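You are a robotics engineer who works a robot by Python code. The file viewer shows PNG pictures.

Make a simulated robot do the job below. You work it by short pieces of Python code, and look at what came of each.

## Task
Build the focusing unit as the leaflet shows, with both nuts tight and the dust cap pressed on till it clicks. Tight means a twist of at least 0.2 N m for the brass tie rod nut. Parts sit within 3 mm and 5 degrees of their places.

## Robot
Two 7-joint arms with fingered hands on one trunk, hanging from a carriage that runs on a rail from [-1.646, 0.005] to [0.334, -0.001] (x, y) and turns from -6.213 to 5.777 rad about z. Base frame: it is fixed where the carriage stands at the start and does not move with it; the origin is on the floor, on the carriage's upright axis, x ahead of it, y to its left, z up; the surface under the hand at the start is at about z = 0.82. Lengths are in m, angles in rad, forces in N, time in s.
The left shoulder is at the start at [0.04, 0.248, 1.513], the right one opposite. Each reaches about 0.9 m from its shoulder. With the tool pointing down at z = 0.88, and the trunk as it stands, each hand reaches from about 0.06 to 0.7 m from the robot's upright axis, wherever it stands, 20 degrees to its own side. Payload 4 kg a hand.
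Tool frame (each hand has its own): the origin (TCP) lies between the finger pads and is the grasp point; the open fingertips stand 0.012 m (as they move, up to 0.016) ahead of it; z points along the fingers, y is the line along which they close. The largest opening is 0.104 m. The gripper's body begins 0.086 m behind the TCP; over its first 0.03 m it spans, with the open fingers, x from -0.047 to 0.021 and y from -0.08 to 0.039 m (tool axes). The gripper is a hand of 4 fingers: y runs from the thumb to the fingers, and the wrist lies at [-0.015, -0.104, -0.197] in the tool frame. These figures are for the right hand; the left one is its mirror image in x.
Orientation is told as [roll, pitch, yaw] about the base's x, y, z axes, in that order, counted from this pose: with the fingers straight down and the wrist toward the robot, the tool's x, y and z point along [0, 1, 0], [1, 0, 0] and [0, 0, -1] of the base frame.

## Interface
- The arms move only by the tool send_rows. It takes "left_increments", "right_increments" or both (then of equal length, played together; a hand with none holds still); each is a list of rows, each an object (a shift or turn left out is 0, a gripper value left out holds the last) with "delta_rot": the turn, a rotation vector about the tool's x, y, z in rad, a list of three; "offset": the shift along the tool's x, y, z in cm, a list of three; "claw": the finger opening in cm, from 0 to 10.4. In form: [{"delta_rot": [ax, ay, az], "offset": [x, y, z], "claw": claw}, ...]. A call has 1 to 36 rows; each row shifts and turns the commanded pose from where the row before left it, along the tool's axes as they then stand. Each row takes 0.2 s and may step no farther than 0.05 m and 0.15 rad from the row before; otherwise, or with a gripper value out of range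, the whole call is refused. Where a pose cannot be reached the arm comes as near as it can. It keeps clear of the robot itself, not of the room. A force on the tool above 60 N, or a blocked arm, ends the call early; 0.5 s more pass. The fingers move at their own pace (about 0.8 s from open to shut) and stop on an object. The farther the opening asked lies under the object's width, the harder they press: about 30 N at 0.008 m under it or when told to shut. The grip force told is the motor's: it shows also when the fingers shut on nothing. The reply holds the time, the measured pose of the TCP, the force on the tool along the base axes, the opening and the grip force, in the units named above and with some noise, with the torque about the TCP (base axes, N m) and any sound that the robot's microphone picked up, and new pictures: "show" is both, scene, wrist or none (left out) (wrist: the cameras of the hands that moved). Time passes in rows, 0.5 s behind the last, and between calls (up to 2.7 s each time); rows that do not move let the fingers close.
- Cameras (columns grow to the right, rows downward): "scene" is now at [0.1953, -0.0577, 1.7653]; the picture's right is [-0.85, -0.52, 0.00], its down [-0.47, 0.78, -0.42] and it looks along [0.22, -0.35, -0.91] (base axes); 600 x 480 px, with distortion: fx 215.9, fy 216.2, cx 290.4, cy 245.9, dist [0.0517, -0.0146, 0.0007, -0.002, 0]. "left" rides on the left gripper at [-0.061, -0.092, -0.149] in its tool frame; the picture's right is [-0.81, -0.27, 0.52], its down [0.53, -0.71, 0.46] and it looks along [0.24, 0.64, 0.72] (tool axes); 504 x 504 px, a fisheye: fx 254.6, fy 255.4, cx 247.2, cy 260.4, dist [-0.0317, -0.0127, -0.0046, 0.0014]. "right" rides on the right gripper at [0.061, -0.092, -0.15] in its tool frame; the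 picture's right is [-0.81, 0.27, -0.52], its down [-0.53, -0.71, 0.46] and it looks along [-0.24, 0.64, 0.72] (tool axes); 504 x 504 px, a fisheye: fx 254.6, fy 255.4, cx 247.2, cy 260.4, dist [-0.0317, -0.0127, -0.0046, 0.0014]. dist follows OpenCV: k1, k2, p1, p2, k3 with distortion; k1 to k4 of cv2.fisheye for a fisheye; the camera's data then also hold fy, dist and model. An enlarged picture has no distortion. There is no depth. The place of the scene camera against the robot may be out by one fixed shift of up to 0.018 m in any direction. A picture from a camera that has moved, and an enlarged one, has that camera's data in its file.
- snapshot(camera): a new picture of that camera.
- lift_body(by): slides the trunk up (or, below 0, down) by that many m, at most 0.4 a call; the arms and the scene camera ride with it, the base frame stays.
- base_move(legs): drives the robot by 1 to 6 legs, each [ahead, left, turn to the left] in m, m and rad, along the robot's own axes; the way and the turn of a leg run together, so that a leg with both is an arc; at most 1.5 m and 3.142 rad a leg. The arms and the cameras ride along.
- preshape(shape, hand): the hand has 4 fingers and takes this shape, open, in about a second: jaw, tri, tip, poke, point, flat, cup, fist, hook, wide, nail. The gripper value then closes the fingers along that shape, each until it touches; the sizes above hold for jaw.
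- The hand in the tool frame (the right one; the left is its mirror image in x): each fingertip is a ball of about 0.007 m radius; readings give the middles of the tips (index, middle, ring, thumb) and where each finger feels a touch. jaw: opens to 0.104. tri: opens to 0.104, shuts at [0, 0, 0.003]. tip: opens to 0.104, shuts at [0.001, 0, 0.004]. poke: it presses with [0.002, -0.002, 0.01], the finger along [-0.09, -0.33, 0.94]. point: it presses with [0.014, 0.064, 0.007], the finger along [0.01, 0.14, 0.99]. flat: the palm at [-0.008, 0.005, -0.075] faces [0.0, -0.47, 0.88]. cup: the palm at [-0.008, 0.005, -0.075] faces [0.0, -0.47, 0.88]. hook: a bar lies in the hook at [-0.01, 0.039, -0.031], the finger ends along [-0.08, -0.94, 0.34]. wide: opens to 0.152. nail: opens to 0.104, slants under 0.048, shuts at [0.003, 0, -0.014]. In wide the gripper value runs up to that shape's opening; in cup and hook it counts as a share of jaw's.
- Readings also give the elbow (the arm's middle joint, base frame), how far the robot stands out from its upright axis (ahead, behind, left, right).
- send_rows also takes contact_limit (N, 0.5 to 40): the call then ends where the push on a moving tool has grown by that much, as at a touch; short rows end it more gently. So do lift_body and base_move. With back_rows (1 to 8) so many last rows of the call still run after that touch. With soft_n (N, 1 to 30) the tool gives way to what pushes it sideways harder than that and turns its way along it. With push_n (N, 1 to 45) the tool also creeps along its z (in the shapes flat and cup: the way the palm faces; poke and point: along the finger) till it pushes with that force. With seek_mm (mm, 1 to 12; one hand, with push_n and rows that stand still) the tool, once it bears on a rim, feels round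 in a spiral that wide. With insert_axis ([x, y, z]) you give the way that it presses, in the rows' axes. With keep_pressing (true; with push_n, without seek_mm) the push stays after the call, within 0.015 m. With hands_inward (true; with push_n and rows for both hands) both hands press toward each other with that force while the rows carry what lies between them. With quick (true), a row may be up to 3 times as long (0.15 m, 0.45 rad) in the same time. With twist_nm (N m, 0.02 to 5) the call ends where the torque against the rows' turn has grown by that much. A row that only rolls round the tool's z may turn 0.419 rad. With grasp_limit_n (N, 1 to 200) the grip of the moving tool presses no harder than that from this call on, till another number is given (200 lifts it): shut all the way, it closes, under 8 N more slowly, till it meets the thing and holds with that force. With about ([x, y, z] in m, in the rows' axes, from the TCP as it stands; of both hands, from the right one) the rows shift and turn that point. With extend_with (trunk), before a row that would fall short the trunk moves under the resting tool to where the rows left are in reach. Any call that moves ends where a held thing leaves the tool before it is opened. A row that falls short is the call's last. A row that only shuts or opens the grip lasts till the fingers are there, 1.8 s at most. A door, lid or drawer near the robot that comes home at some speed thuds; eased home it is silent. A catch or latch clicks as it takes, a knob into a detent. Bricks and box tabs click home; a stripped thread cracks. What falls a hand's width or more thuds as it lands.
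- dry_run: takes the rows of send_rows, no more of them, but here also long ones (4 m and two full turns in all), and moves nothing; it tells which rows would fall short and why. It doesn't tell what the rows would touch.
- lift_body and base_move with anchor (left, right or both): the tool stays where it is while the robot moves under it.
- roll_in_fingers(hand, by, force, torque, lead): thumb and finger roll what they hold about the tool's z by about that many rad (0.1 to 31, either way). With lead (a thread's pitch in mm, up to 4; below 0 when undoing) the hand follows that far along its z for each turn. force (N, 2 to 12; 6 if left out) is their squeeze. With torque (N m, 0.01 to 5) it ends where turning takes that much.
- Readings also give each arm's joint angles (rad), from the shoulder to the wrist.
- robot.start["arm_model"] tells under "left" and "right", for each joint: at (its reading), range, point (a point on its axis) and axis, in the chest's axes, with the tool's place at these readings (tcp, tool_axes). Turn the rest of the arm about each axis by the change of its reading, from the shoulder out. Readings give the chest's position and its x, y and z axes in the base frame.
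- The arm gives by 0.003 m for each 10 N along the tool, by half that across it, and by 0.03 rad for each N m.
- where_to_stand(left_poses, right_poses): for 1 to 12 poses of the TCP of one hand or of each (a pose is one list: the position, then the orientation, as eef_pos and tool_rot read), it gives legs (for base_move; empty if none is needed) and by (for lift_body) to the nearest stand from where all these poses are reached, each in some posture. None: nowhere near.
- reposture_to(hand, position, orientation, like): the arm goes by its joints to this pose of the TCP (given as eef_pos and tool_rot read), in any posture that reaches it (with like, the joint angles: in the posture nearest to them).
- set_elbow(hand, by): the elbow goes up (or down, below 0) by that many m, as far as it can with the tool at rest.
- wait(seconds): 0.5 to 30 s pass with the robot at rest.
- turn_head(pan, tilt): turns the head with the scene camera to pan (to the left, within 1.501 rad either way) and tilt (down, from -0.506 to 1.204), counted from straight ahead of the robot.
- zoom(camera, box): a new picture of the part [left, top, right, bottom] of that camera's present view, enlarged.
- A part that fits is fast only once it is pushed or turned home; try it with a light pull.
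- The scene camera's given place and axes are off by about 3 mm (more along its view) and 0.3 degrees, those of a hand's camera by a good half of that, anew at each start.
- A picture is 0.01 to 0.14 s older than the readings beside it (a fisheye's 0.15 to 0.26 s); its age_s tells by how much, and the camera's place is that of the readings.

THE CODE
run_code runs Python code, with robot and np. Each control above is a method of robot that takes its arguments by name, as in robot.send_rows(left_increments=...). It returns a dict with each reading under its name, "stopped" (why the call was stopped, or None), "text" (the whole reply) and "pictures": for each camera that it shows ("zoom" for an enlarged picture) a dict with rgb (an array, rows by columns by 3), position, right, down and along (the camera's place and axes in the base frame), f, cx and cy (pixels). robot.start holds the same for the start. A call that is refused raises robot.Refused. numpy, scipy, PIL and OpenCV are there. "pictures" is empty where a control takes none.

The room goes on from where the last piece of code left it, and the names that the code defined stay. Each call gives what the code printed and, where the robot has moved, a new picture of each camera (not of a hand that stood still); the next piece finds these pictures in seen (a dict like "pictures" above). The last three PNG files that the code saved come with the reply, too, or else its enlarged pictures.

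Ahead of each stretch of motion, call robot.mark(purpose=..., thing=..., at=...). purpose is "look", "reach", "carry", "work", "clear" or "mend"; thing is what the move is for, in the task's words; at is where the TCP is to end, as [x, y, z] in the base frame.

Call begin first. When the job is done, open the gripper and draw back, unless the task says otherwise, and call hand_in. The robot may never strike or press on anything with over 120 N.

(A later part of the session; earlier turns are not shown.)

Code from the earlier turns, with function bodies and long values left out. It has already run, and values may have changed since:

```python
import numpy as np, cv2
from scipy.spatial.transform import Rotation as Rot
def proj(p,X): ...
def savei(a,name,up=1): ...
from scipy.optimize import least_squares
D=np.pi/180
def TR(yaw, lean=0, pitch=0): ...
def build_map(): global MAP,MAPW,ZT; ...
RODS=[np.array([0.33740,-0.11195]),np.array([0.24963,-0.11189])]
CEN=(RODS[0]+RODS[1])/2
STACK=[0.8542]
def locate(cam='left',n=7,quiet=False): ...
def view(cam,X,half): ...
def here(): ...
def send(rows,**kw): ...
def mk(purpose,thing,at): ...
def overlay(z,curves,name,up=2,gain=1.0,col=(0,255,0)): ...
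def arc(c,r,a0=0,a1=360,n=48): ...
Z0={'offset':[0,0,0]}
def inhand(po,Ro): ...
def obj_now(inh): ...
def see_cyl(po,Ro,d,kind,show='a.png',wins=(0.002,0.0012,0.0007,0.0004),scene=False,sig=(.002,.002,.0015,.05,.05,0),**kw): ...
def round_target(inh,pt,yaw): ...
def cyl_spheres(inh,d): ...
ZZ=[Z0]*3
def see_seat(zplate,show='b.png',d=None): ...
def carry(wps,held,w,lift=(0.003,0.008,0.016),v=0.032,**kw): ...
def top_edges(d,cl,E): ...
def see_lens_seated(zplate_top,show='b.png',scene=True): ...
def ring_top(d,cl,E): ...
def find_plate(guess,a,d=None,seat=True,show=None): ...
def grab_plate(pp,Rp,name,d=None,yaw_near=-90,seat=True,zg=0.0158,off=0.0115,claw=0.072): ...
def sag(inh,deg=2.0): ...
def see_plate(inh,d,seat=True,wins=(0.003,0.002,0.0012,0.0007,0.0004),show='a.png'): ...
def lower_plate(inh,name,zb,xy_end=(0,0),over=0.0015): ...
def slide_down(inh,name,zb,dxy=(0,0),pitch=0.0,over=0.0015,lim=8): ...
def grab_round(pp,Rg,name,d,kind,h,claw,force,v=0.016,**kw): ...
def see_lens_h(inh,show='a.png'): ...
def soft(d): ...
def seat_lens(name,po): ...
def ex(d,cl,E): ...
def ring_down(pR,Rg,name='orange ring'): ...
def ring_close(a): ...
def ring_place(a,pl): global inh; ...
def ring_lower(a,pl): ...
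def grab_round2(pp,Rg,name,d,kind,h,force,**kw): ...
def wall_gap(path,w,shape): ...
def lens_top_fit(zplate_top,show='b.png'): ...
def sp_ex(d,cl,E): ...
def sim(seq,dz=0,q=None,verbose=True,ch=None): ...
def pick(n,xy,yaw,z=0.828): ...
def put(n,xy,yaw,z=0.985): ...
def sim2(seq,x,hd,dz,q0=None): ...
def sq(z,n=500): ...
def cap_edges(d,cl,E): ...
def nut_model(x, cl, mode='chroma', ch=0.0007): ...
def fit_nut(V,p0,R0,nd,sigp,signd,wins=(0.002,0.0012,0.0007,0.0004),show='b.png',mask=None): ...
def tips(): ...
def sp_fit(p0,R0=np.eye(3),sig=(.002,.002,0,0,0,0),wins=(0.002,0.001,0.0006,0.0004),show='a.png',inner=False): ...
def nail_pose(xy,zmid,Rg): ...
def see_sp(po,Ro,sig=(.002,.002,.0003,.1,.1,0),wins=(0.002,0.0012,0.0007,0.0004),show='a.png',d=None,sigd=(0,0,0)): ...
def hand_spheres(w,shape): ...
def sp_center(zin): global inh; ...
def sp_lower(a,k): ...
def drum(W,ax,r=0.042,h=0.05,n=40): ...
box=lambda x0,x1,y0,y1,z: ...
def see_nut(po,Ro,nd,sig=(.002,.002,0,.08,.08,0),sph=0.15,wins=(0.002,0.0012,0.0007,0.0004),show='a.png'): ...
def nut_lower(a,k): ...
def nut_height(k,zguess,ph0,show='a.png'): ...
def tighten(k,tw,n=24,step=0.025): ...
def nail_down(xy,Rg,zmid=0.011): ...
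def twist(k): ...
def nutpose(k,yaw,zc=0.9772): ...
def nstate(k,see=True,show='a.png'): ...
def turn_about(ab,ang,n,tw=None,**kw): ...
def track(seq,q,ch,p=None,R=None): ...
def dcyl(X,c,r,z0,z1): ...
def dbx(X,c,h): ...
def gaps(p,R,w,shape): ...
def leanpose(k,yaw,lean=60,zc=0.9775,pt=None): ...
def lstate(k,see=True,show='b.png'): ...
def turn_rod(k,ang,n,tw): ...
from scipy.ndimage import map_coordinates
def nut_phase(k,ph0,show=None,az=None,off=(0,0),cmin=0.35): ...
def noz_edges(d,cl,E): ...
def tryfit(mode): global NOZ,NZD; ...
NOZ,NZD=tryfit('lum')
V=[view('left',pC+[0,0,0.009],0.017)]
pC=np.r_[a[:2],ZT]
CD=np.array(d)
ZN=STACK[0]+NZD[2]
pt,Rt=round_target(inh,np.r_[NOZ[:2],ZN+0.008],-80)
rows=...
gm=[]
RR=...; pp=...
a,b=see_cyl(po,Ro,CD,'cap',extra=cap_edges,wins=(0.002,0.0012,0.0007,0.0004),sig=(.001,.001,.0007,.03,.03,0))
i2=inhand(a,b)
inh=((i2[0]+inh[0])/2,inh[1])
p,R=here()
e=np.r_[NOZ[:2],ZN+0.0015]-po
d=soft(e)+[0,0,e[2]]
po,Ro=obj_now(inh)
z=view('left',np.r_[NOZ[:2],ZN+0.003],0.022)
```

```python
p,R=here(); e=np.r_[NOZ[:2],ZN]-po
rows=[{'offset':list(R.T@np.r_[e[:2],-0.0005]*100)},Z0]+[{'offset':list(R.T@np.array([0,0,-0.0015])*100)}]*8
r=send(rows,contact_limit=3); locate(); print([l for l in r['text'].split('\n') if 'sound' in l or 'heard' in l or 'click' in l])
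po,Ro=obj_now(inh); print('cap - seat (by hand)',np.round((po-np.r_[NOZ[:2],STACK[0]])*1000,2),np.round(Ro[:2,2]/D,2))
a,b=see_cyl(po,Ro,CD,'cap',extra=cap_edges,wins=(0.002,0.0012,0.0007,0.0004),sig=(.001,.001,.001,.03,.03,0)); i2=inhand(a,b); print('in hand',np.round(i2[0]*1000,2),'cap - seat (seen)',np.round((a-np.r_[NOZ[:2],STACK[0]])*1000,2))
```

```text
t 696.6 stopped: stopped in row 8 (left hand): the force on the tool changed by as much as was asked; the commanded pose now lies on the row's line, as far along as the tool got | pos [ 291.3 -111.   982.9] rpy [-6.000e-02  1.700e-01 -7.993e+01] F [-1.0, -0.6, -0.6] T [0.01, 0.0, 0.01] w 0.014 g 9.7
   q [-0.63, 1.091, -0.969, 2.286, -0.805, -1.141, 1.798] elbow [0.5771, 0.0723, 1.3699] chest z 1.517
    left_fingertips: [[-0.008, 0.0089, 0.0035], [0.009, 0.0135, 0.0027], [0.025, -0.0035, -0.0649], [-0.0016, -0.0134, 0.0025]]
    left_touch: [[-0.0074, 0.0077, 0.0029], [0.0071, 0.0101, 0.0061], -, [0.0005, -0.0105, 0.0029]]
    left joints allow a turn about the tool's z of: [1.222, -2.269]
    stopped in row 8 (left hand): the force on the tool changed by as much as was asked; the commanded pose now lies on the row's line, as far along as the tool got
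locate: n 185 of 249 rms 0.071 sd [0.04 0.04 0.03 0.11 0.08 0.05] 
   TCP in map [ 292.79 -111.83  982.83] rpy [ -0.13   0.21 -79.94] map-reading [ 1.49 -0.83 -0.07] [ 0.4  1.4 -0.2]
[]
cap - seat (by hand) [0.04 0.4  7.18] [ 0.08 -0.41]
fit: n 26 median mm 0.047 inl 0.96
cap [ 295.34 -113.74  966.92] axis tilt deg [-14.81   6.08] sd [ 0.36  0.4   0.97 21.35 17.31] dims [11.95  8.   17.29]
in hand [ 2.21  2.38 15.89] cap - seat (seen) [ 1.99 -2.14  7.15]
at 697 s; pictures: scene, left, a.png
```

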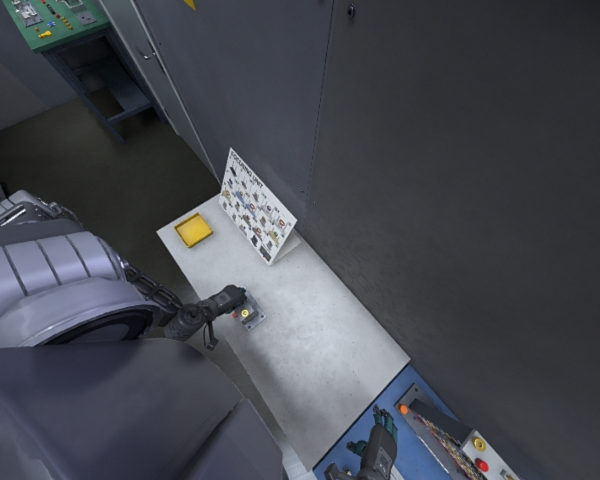

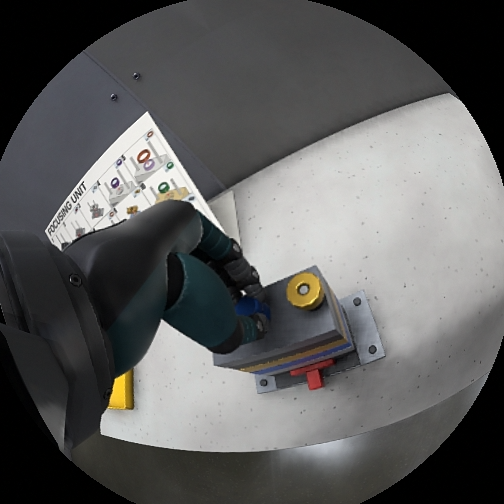

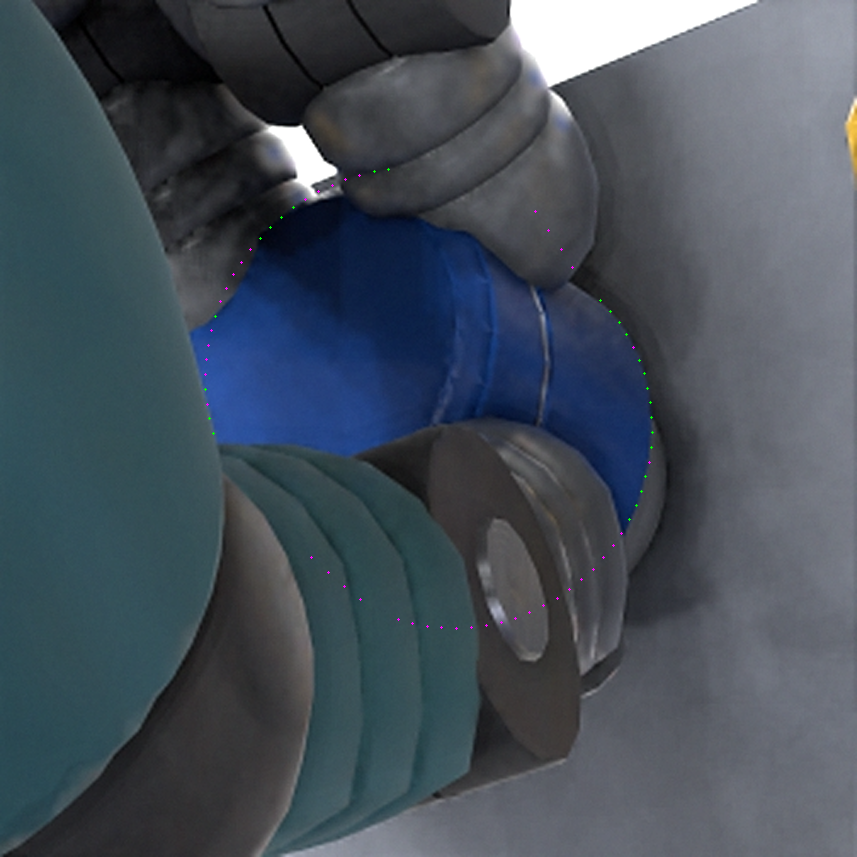

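```python
def cap_overlay(zb,name,cam='left',half=0.02):
    z=view(cam,np.r_[NOZ[:2],zb+0.007],half)
    overlay(z,[arc(np.r_[NOZ[:2],STACK[0]],0.0079,0,360,40),arc(np.r_[NOZ[:2],zb+0.0003],CD[0]-0.0001,0,360,80),arc(np.r_[NOZ[:2],zb+CD[2]],CD[0]-0.002,0,360,80),arc(np.r_[NOZ[:2],zb+0.0103],CD[0],0,360,80)],name,gain=1.4)
cap_overlay(po[2],'a.png')
z=view('scene',np.r_[NOZ[:2],0.975],0.04); savei(z['rgb'],'b.png',1.5)
print(r['text'].split('right_eef')[0]); print(r['text'][-400:])
```

```text
time_s: 696.6
left_eef_pos: [0.2913, -0.111, 0.9829]
left_tool_rot: [-0.001, 0.003, -1.395]
left_force: [-1.0, -0.6, -0.6]
left_torque: [0.01, 0.0, 0.01]
left_width: 0.014
left_gripper_force: 9.7
left_shape: tri
left_fingertips: [[-0.008, 0.0089, 0.0035], [0.009, 0.0135, 0.0027], [0.025, -0.0035, -0.0649], [-0.0016, -0.0134, 0.0025]]
left_touch: [[-0.0074, 0.0077, 0.0029], [0.0071, 0.0101, 0.0061], -, [0.0005, -0.0105, 0.0029]]
left_joint angles: [-0.63, 1.091, -0.969, 2.286, -0.805, -1.141, 1.798]
left_elbow: [0.5771, 0.0723, 1.3699]

 x, y, heading: [0.0576, 0.0037, -1.518]
stands out: [0.271, 0.307, 0.6, 0.378]
chest position: [0.0565, 0.0006, 1.517]
chest axes: [[0.0468, -0.9989, 0.0001], [0.9989, 0.0468, -0.0002], [0.0002, 0.0001, 1.0]]
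head pan, tilt: [0.85, 1.201]
stopped in row 8 (left hand): the force on the tool changed by as much as was asked; the commanded pose now lies on the row's line, as far along as the tool got
at 697 s; pictures: a.png, b.png
```

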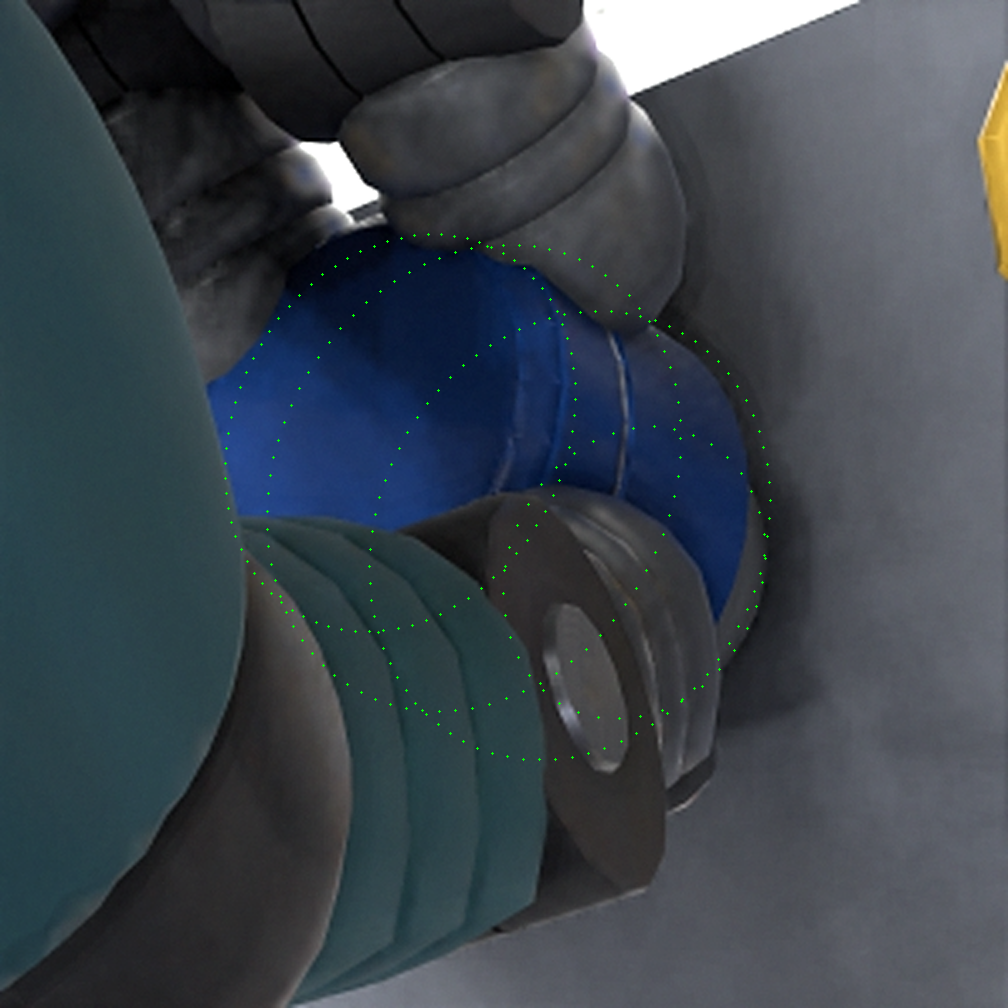

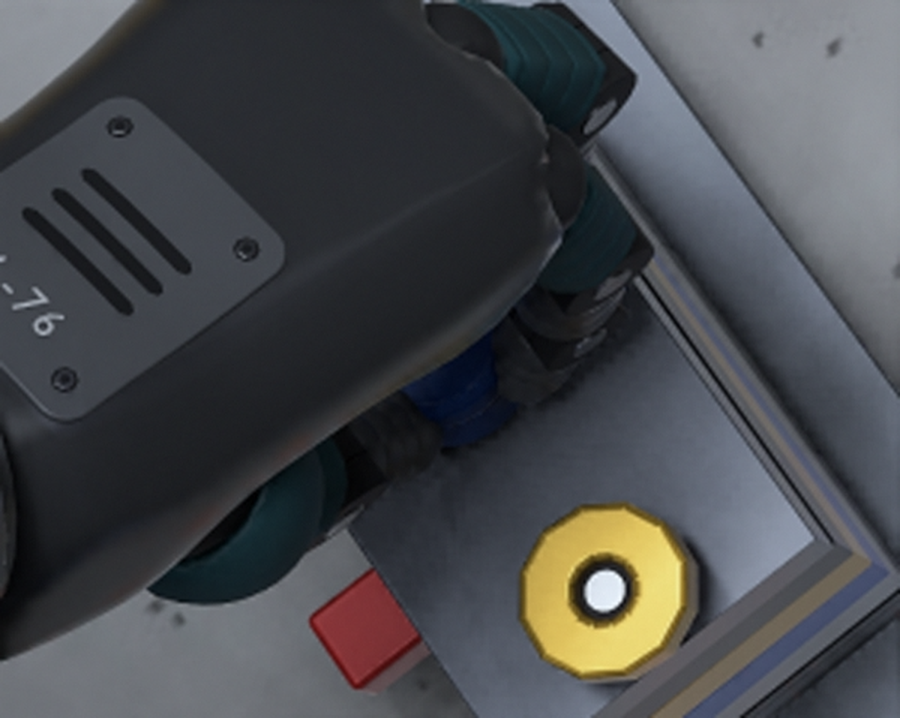

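```python
def cap_lines(zs,rt,span=(-40,40),spanb=(-40,40)):
    def f(d,cl,E):
        ro,_,h=d; az=np.arctan2(cl[1],cl[0])/D
        return [(arc([0,0,0.00035],ro-0.0001,az+spanb[0],az+spanb[1],24),'chroma',0),(arc([0,0,zs],ro,az+span[0],az+span[1],18),'lum',0),(arc([0,0,h],rt,az+span[0],az+span[1],18),'lum',0)]
    return f
z0=V[0]; cl=z0['position']-pC; az=np.arctan2(cl[1],cl[0])/D
im=np.asarray(z0['rgb']).astype(float).sum(2)
def prof(f,vals):
    o=[]
    for v in vals:
        uv=proj(z0,f(v)); o.append(map_coordinates(im,[uv[:,1],uv[:,0]],order=1).mean())
    o=np.array(o); return o-np.convolve(np.pad(o,6,'edge'),np.ones(13)/13,'valid')
hs=np.arange(0.007,0.016,0.00005); o=prof(lambda h:arc(pC+[0,0,h],CD[0],az-40,az+40,30),hs); ZSEAM=hs[o.argmax()]
rs=np.arange(0.008,0.0115,0.00003); o=prof(lambda r_:arc(pC+[0,0,CD[2]],r_,az-40,az+40,30),rs); RTOP=rs[o.argmax()]
print(ZSEAM,RTOP)
zc=view('left',np.r_[NOZ[:2],0.976],0.019); cl=zc['position']-NOZ; az=np.arctan2(cl[1],cl[0])/D; print(az)
imc=np.asarray(zc['rgb']).astype(float); lum=imc.sum(2); blue=imc[...,2]-imc[...,0]
from scipy.ndimage import gaussian_filter
ridge=gaussian_filter(lum,0.8)-gaussian_filter(lum,3.5); gb=np.hypot(*np.gradient(gaussian_filter(blue,1.2)))
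def curves(x):
    R_=Rot.from_rotvec([x[3],x[4],0]).as_matrix(); o=np.r_[NOZ[:2],STACK[0]]+x[:3]
    return [o+c@R_.T for c in (arc([0,0,0.00035],CD[0]-0.0001,az-12,az+65,40),arc([0,0,ZSEAM],CD[0],az+8,az+48,25),arc([0,0,CD[2]],RTOP,az+10,az+45,20))]
def score(x):
    s=0
    for c,I,w in zip(curves(x),(gb,ridge,ridge),(1/gb.max(),1/60,1/25)):
        uv=proj(zc,c); s+=w*map_coordinates(I,[uv[:,1],uv[:,0]],order=1).mean()
    return s
zz=np.arange(0.005,0.014,0.0001); sc=[score(np.r_[0,0,h,0,0]) for h in zz]; print('upright best',zz[np.argmax(sc)],max(sc))
overlay(zc,curves(np.r_[0,0,zz[np.argmax(sc)],0,0]),'a.png',gain=1.5)
from scipy.optimize import differential_evolution
res=differential_evolution(lambda x:-score(x)+((x[0]**2+x[1]**2)/0.002**2+(x[3]**2+x[4]**2)/0.3**2)*0.1,[(-.003,.003),(-.003,.003),(.004,.014),(-.25,.25),(-.25,.25)],seed=1,popsize=30,maxiter=80,tol=1e-4)
print(np.round(res.x[:3]*1000,2),np.round(res.x[3:]/D,1),score(res.x)); overlay(zc,curves(res.x),'b.png',gain=1.5)
```

```text
0.011399999999999973 0.00974000000000003
135.06750900429645
upright best 0.011900000000000018 0.5549091619423472
[-0.23  0.08 12.41] [ -9.7 -12.5] 1.3327735960966383
at 697 s; pictures: a.png, b.png
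```

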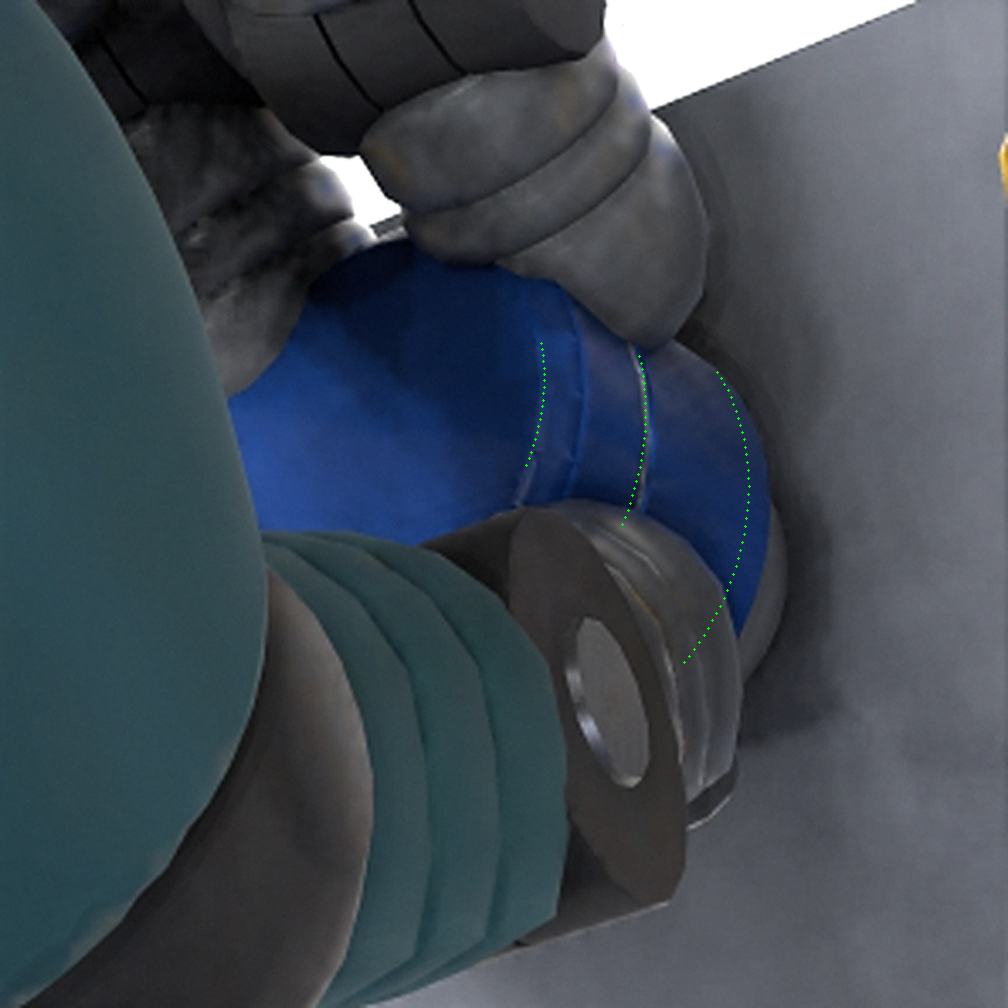

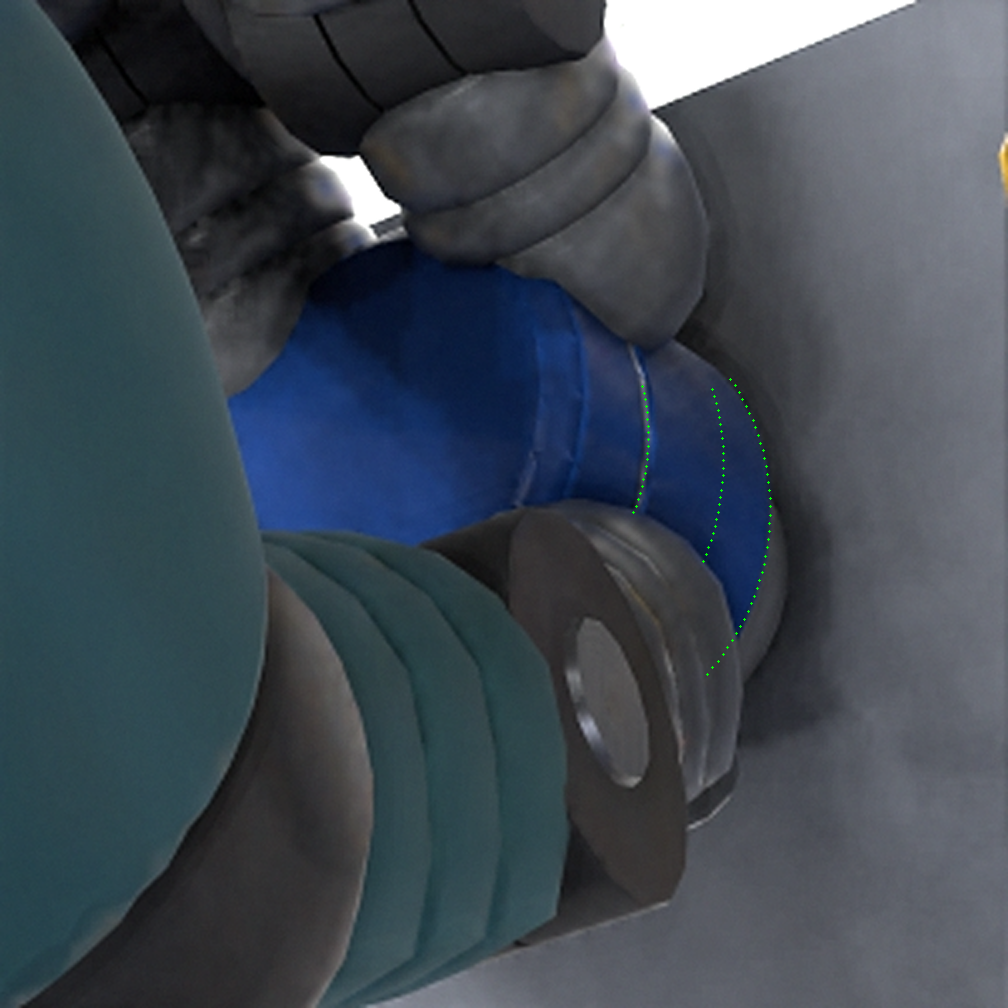

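```python
def score2(x):
    s=0
    for c,I,w in zip(curves(x),(gb,ridge,ridge),(1/gb.max(),1/60,1/25)):
        uv=proj(zc,c); s+=w*np.clip(map_coordinates(I,[uv[:,1],uv[:,0]],order=1),-20,40 if w>0.02 else 80).mean()*(0.4 if w==1/25 else 1)
    return s
for seed in (1,2,3):
    res=differential_evolution(lambda x:-score2(x)+((x[0]**2+x[1]**2)/0.002**2+(x[3]**2+x[4]**2)/0.3**2)*0.03,[(-.003,.003),(-.003,.003),(.006,.013),(-.2,.2),(-.2,.2)],seed=seed,popsize=30,maxiter=100,tol=1e-5,x0=[0,0,0.0105,0.05,0.05])
    print(np.round(res.x[:3]*1000,2),np.round(res.x[3:]/D,1),round(score2(res.x),3))
overlay(zc,curves(res.x),'b.png',gain=1.5)
z=view('scene',np.r_[NOZ[:2],0.975],0.03); R_=Rot.from_rotvec([res.x[3],res.x[4],0]).as_matrix(); o=np.r_[NOZ[:2],STACK[0]]+res.x[:3]
im2=np.clip(np.asarray(z['rgb']).astype(float)*2.5,0,255).astype(np.uint8); savei(im2,'a.png',2)
overlay(z,[o+c@R_.T for c in (arc([0,0,0.00035],CD[0],0,360,50),arc([0,0,ZSEAM],CD[0],0,360,50),arc([0,0,CD[2]],RTOP,0,360,50))],'c.png',gain=2.5)
```

```text
[ 0.92 -0.64  6.1 ] [2.2 5.8] 0.854
[ 0.92 -0.64  6.11] [2.2 5.8] 0.854
[ 0.94 -0.67  6.04] [2.2 5.9] 0.855
at 697 s; pictures: b.png, a.png, c.png
```

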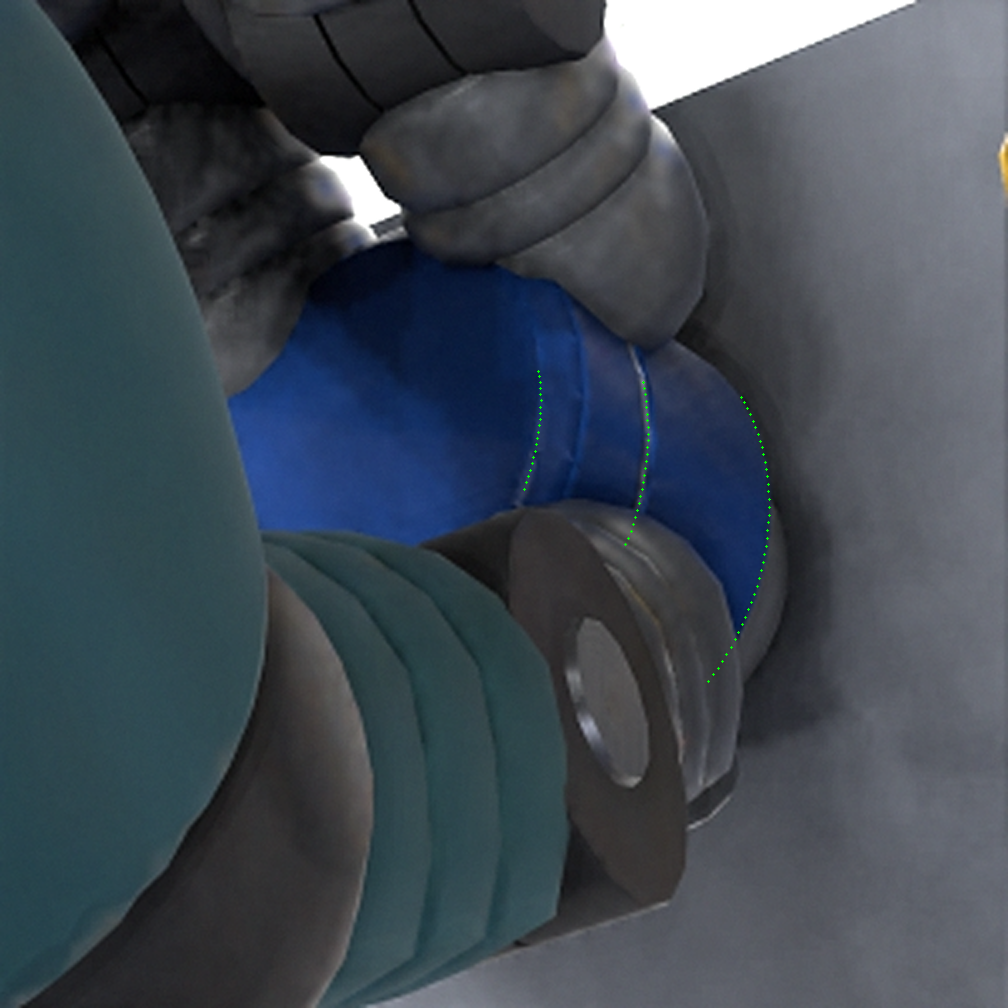

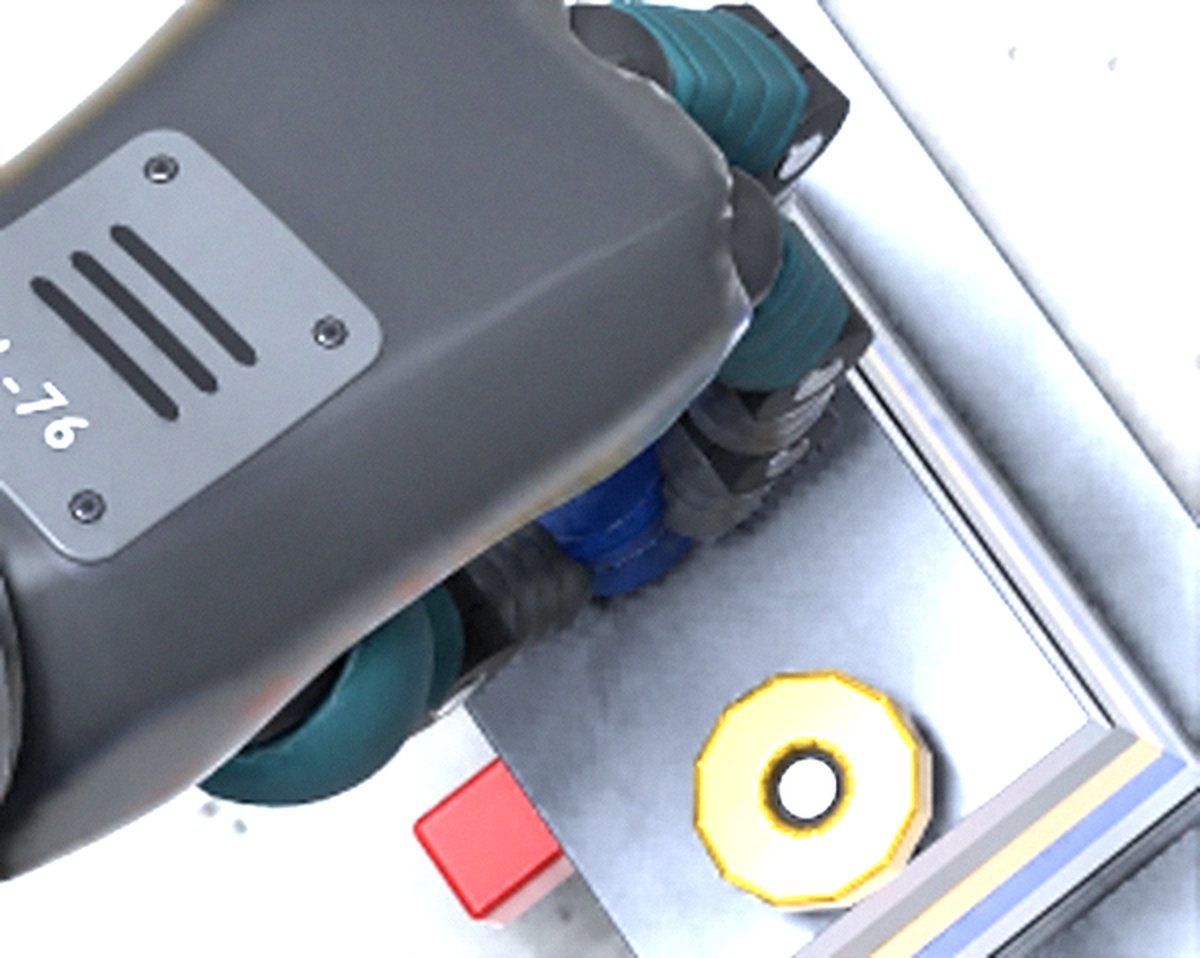

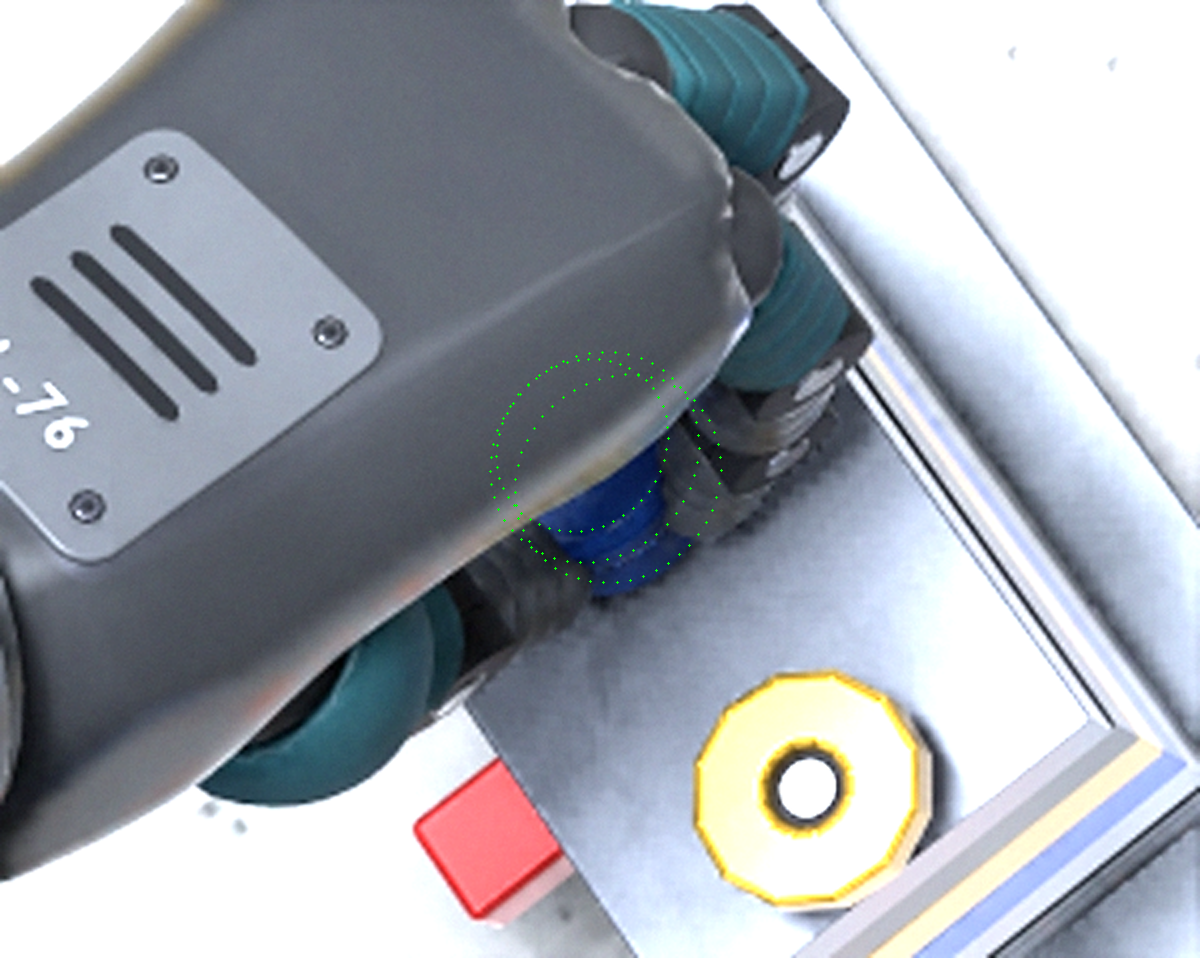

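```python
nut_phase(1,10.7*D,off=(-.4,.4))
try: locate('scene')
except Exception as e: print(e)
nut_phase(1,10.7*D,off=(0,0))
ims=[view('scene',np.r_[NOZ[:2],0.975],0.03) for _ in range(6)]
zsn=dict(ims[0]); zsn['rgb']=np.mean([np.asarray(z['rgb']).astype(float) for z in ims],0)
ims=[view('left',np.r_[NOZ[:2],0.976],0.019) for _ in range(4)]
zc=dict(ims[0]); zc['rgb']=np.mean([np.asarray(z['rgb']).astype(float) for z in ims],0)
uv=proj(zsn,np.r_[NOZ[:2],0.975][None])[0]; print(uv)
crop=zsn['rgb'][int(uv[1])-30:int(uv[1])+90,int(uv[0])-60:int(uv[0])+70]
savei(cv2.resize(np.clip(crop*3.5,0,255).astype(np.uint8),None,fx=7,fy=7,interpolation=cv2.INTER_CUBIC),'a.png')
```

```text
phase 10.8 n 180 r 12.43 centre off [-0.21  0.42] rms 0.052
locate scene n 310 of 382 rms 0.098 [ 0.5  3.6 -7.7 -3.7  3.8 -4.1]
phase 11.0 n 180 r 12.43 centre off [0.15 0.07] rms 0.05
[299.74235149 240.46605208]
at 697 s; pictures: a.png
```

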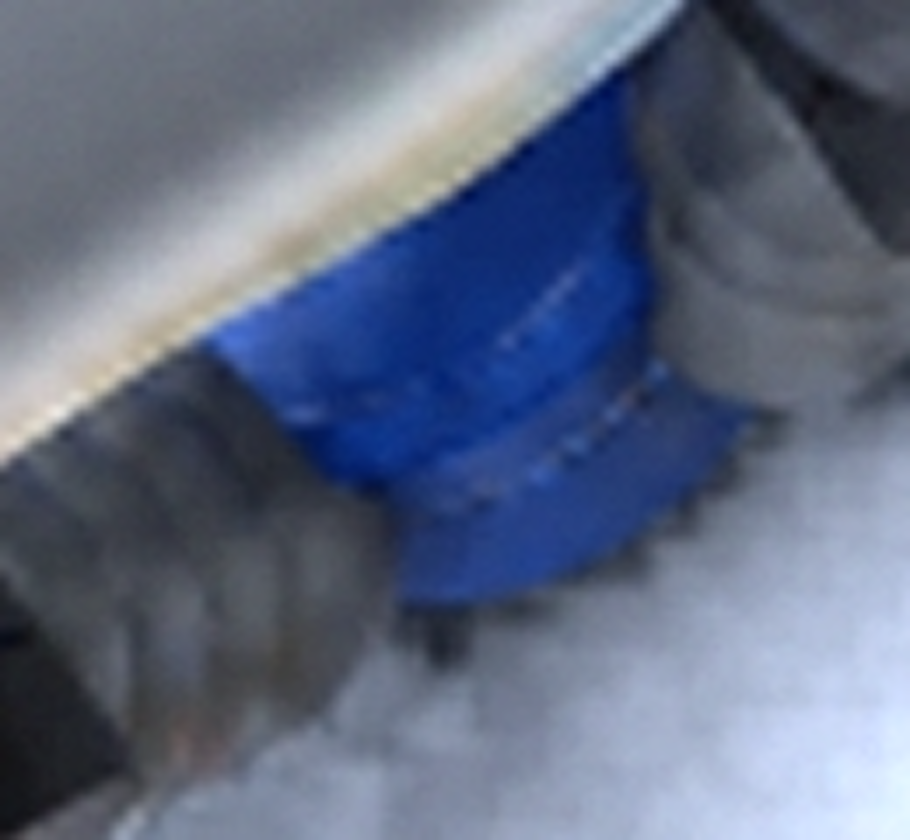

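```python
u0,v0=int(uv[0])-60,int(uv[1])-30
toS=lambda P:(np.array(P,float)+0.5)/7-0.5+[u0,v0]
obsS=[toS([(420,603),(480,597),(560,575),(620,547),(690,490),(740,430)]),toS([(440,508),(490,495),(548,465),(580,441),(622,406),(660,372)]),toS([(305,413),(400,395),(505,342),(545,308),(580,274)])]
imc=np.asarray(zc['rgb']).astype(float); lum=imc.sum(2); blue=imc[...,2]-imc[...,0]
ridge=gaussian_filter(lum,0.8)-gaussian_filter(lum,3.5); gb=np.hypot(*np.gradient(gaussian_filter(blue,1.0)))
def rowmax(I,v,ua,ub):
    s=I[v,ua:ub]; i=s.argmax(); d=(s[i-1]-s[i+1])/(2*(s[i-1]-2*s[i]+s[i+1])) if 0<i<len(s)-1 else 0; return (ua+i+d,v)
cs=[proj(zc,c) for c in curves(res.x)]
def near(I,c,vs,hw):
    o=[]
    for v in vs:
        i=np.argmin(np.abs(c[:,1]-v)); u=int(round(c[i,0])); o.append(rowmax(I,v,u-hw,u+hw+1))
    return np.array(o)
obsL=[np.vstack([near(gb,cs[0],range(200,312,8),5),[rowmax(gb,188,352,368),rowmax(gb,180,343,360)]]),near(ridge,cs[1],range(176,254,6),7),near(ridge,cs[2],range(226,252,5),5)]
def circ(x):
    R_=Rot.from_rotvec([x[3],x[4],0]).as_matrix(); o=np.r_[NOZ[:2],STACK[0]]+x[:3]
    return [o+c@R_.T for c in (arc([0,0,0.00035],CD[0]-0.00012,80,290,900),arc([0,0,ZSEAM],CD[0],80,290,900),arc([0,0,CD[2]],RTOP,80,290,900))]
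def rs_(x):
    o=[]
    for z,obs,sg in ((zc,obsL,0.7),(zsn,obsS,0.5)):
        for c,P in zip(circ(x),obs):
            q=proj(z,c); t=np.gradient(q,axis=0); t/=np.linalg.norm(t,axis=1)[:,None]
            for pnt in P:
                i=np.argmin(((q-pnt)**2).sum(1)); d=pnt-q[i]; o.append((d[0]*t[i,1]-d[1]*t[i,0])/sg)
    return np.array(o)
s=least_squares(rs_,[0,0,0.008,0.03,0.1],x_scale=[.001,.001,.001,.05,.05],loss='soft_l1',diff_step=None,jac='3-point')
print(np.round(s.x[:3]*1000,2),np.round(s.x[3:]/D,1),'rms',np.sqrt(np.mean(s.fun**2)),'sd',np.round(np.sqrt(np.diag(np.linalg.inv(s.jac.T@s.jac)))*[1000,1000,1000,1/D,1/D],2))
overlay(zc,[c[::12] for c in circ(s.x)],'b.png',gain=1.5)
```

```text
[0.58 0.05 6.79] [2.7 6.2] rms 0.9501810816978701 sd [0.06 0.1  0.14 0.31 0.16]
at 697 s; pictures: b.png
```

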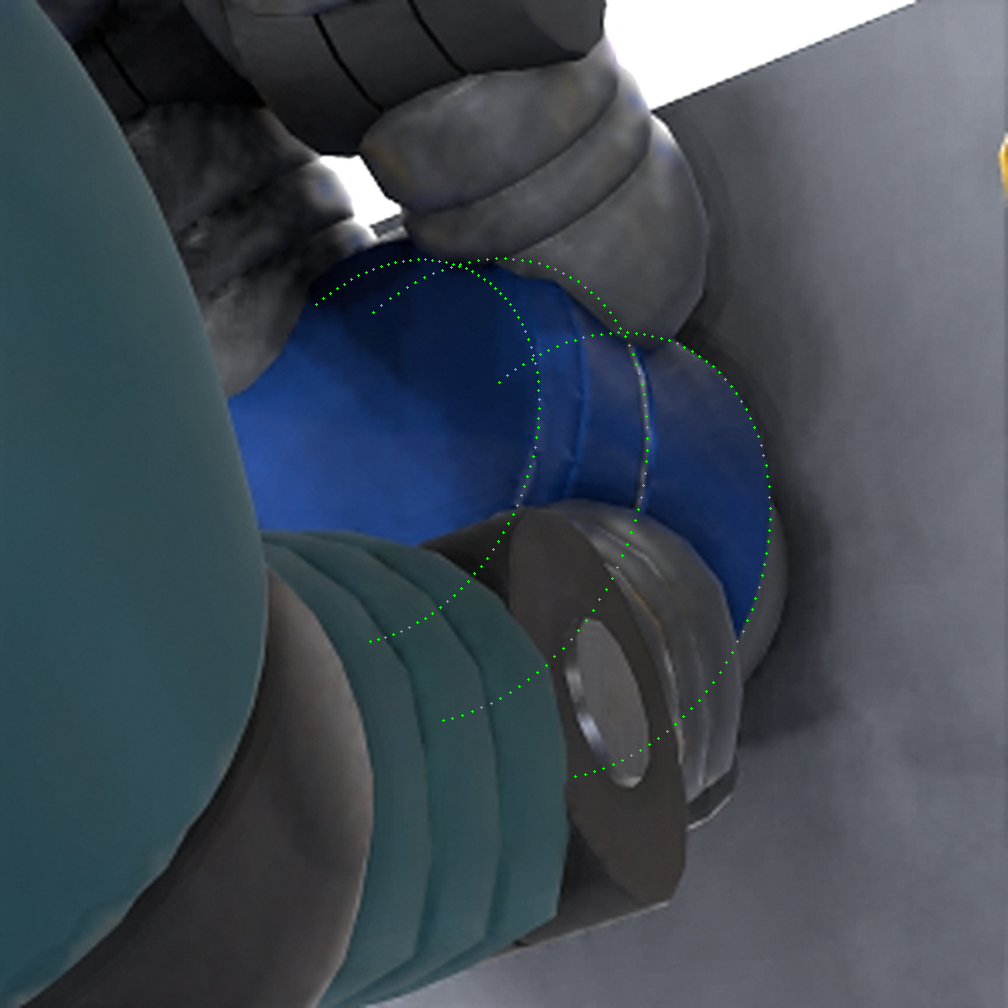

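```python
p,R=here()
mk('work','dust cap',p-[0,0,0.007])
rows=[{'offset':list(R.T@np.array([-0.0004,0.0002,-0.001])*100)}]*2+[{'offset':list(R.T@np.array([0,0,-0.001])*100)}]*7
r=send(rows,contact_limit=6); locate(); print(r['text'][-330:])
po,Ro=obj_now(inh); print('cap - seat (by hand)',np.round((po-np.r_[NOZ[:2],STACK[0]])*1000,2))
zc=view('left',np.r_[NOZ[:2],po[2]+0.009],0.019)
overlay(zc,[c[::12] for c in circ(np.r_[0.0003,0,po[2]-STACK[0],0,0])],'b.png',gain=1.5)
```

```text
t 698.7 stopped: stopped in row 8 (left hand): the force on the tool changed by as much as was asked; the commanded pose now lies on the row's line, as far along as the tool got | pos [ 289.9 -111.   977.6] rpy [ -0.17   0.11 -80.04] F [-2.8, -1.3, 2.3] T [-0.02, -0.1, 0.0] w 0.0122 g 10.2
   q [-0.628, 1.077, -0.97, 2.269, -0.81, -1.133, 1.798] elbow [0.5741, 0.0734, 1.3644] chest z 1.5171
    left_fingertips: [[-0.0075, 0.0062, 0.003], [0.0093, 0.0139, 0.0041], [0.025, -0.0035, -0.0649], [-0.0023, -0.0112, 0.0013]]
    left_touch: [[-0.005, 0.0059, 0.0062], [0.0081, 0.0117, 0.0058], -, [-0.0015, -0.0088, 0.0018]]
    left joints allow a turn about the tool's z of: [1.222, -2.443]
    stopped in row 8 (left hand): the force on the tool changed by as much as was asked; the commanded pose now lies on the row's line, as far along as the tool got
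locate: n 168 of 220 rms 0.082 sd [0.05 0.04 0.03 0.11 0.09 0.06] 
   TCP in map [ 290.91 -111.28  978.07] rpy [ -0.25   0.16 -79.96] map-reading [ 1.01 -0.28  0.47] [0.5 1.5 1.4]
, 0.378]
chest position: [0.0564, 0.0006, 1.5171]
chest axes: [[0.0468, -0.9989, 0.0001], [0.9989, 0.0468, -0.0004], [0.0004, 0.0001, 1.0]]
head pan, tilt: [0.85, 1.201]
stopped in row 8 (left hand): the force on the tool changed by as much as was asked; the commanded pose now lies on the row's line, as far along as the tool got
cap - seat (by hand) [-1.87  0.93  2.42]
at 699 s; pictures: scene, left, b.png
```

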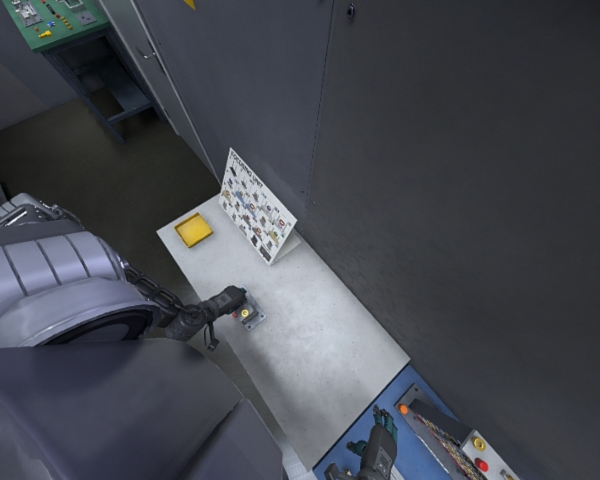

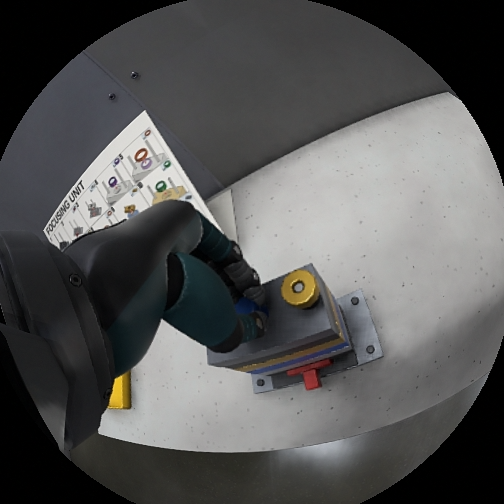

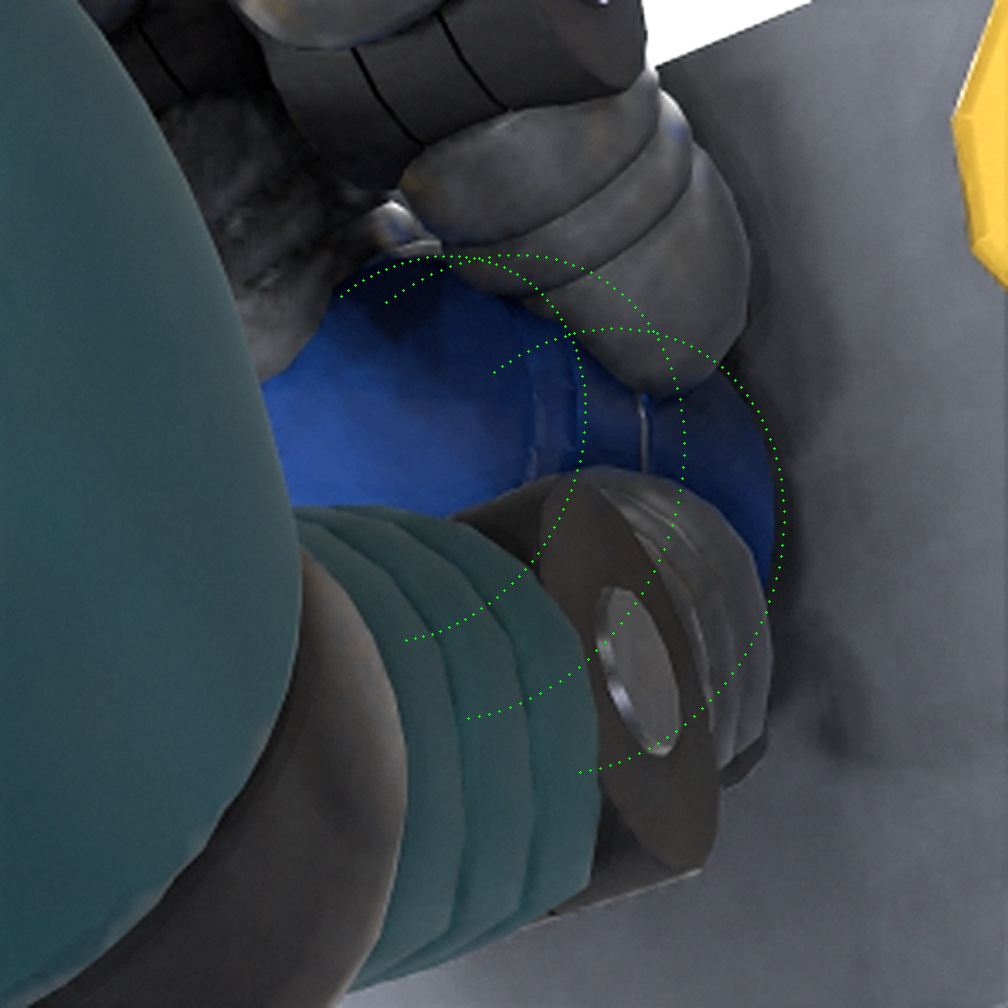

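```python
p,R=here()
mk('work','dust cap',np.r_[NOZ[:2],p[2]+0.024])
rows=[{'claw':3.6}]+[{'offset':list(R.T@np.array(v)*100)} for v in ([0.0005,0,0.005],[0.0003,0,0.010],[0,0,0.009])]+ZZ
r=send(rows); locate(); print([l for l in r['text'].split('\n') if 'sound' in l or 'heard' in l or 'click' in l])
a,b=see_cyl(np.r_[NOZ[:2],STACK[0]+0.002],np.eye(3),CD,'cap',extra=cap_edges,wins=(0.003,0.002,0.0012,0.0007,0.0004),sig=(.001,.001,.003,.1,.1,0)); print('cap - seat',np.round((a-np.r_[NOZ[:2],STACK[0]])*1000,2))
z=view('scene',np.r_[NOZ[:2],0.975],0.035); savei(np.clip(np.asarray(z['rgb'])*1.6,0,255).astype(np.uint8),'b.png',1.5)
```

```text
t 701.6 stopped: None | pos [ 290.6 -111.1 1002.1] rpy [ -0.17   0.23 -79.98] F [-0.3, 0.0, 0.5] T [-0.01, -0.03, 0.0] w 0.0366 g 0.0
   q [-0.653, 1.126, -0.96, 2.351, -0.798, -1.175, 1.784] elbow [0.5854, 0.0687, 1.377] chest z 1.5171
    left_mean force: [-0.14, 0.12, 0.29]
    left_fingertips: [[-0.0093, 0.0258, 0.0043], [0.0083, 0.026, 0.0042], [0.0246, -0.0074, -0.0558], [0.0005, -0.026, 0.0032]]
    left joints allow a turn about the tool's z of: [1.222, -2.269]
locate: n 182 of 238 rms 0.068 sd [0.04 0.04 0.03 0.11 0.08 0.05] 
   TCP in map [ 292.17 -111.06 1002.19] rpy [ -0.08   0.23 -79.96] map-reading [1.57 0.04 0.09] [ 0.3 -1.6  0.4]
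[]
fit: n 55 median mm 0.035 inl 1.0
cap [ 293.84 -111.46  961.17] axis tilt deg [-0.52  3.1 ] sd [ 0.2   0.23  0.97 27.61 36.18] dims [11.95  8.   17.29]
cap - seat [0.5  0.15 1.4 ]
at 702 s; pictures: scene, left, a.png, b.png
```

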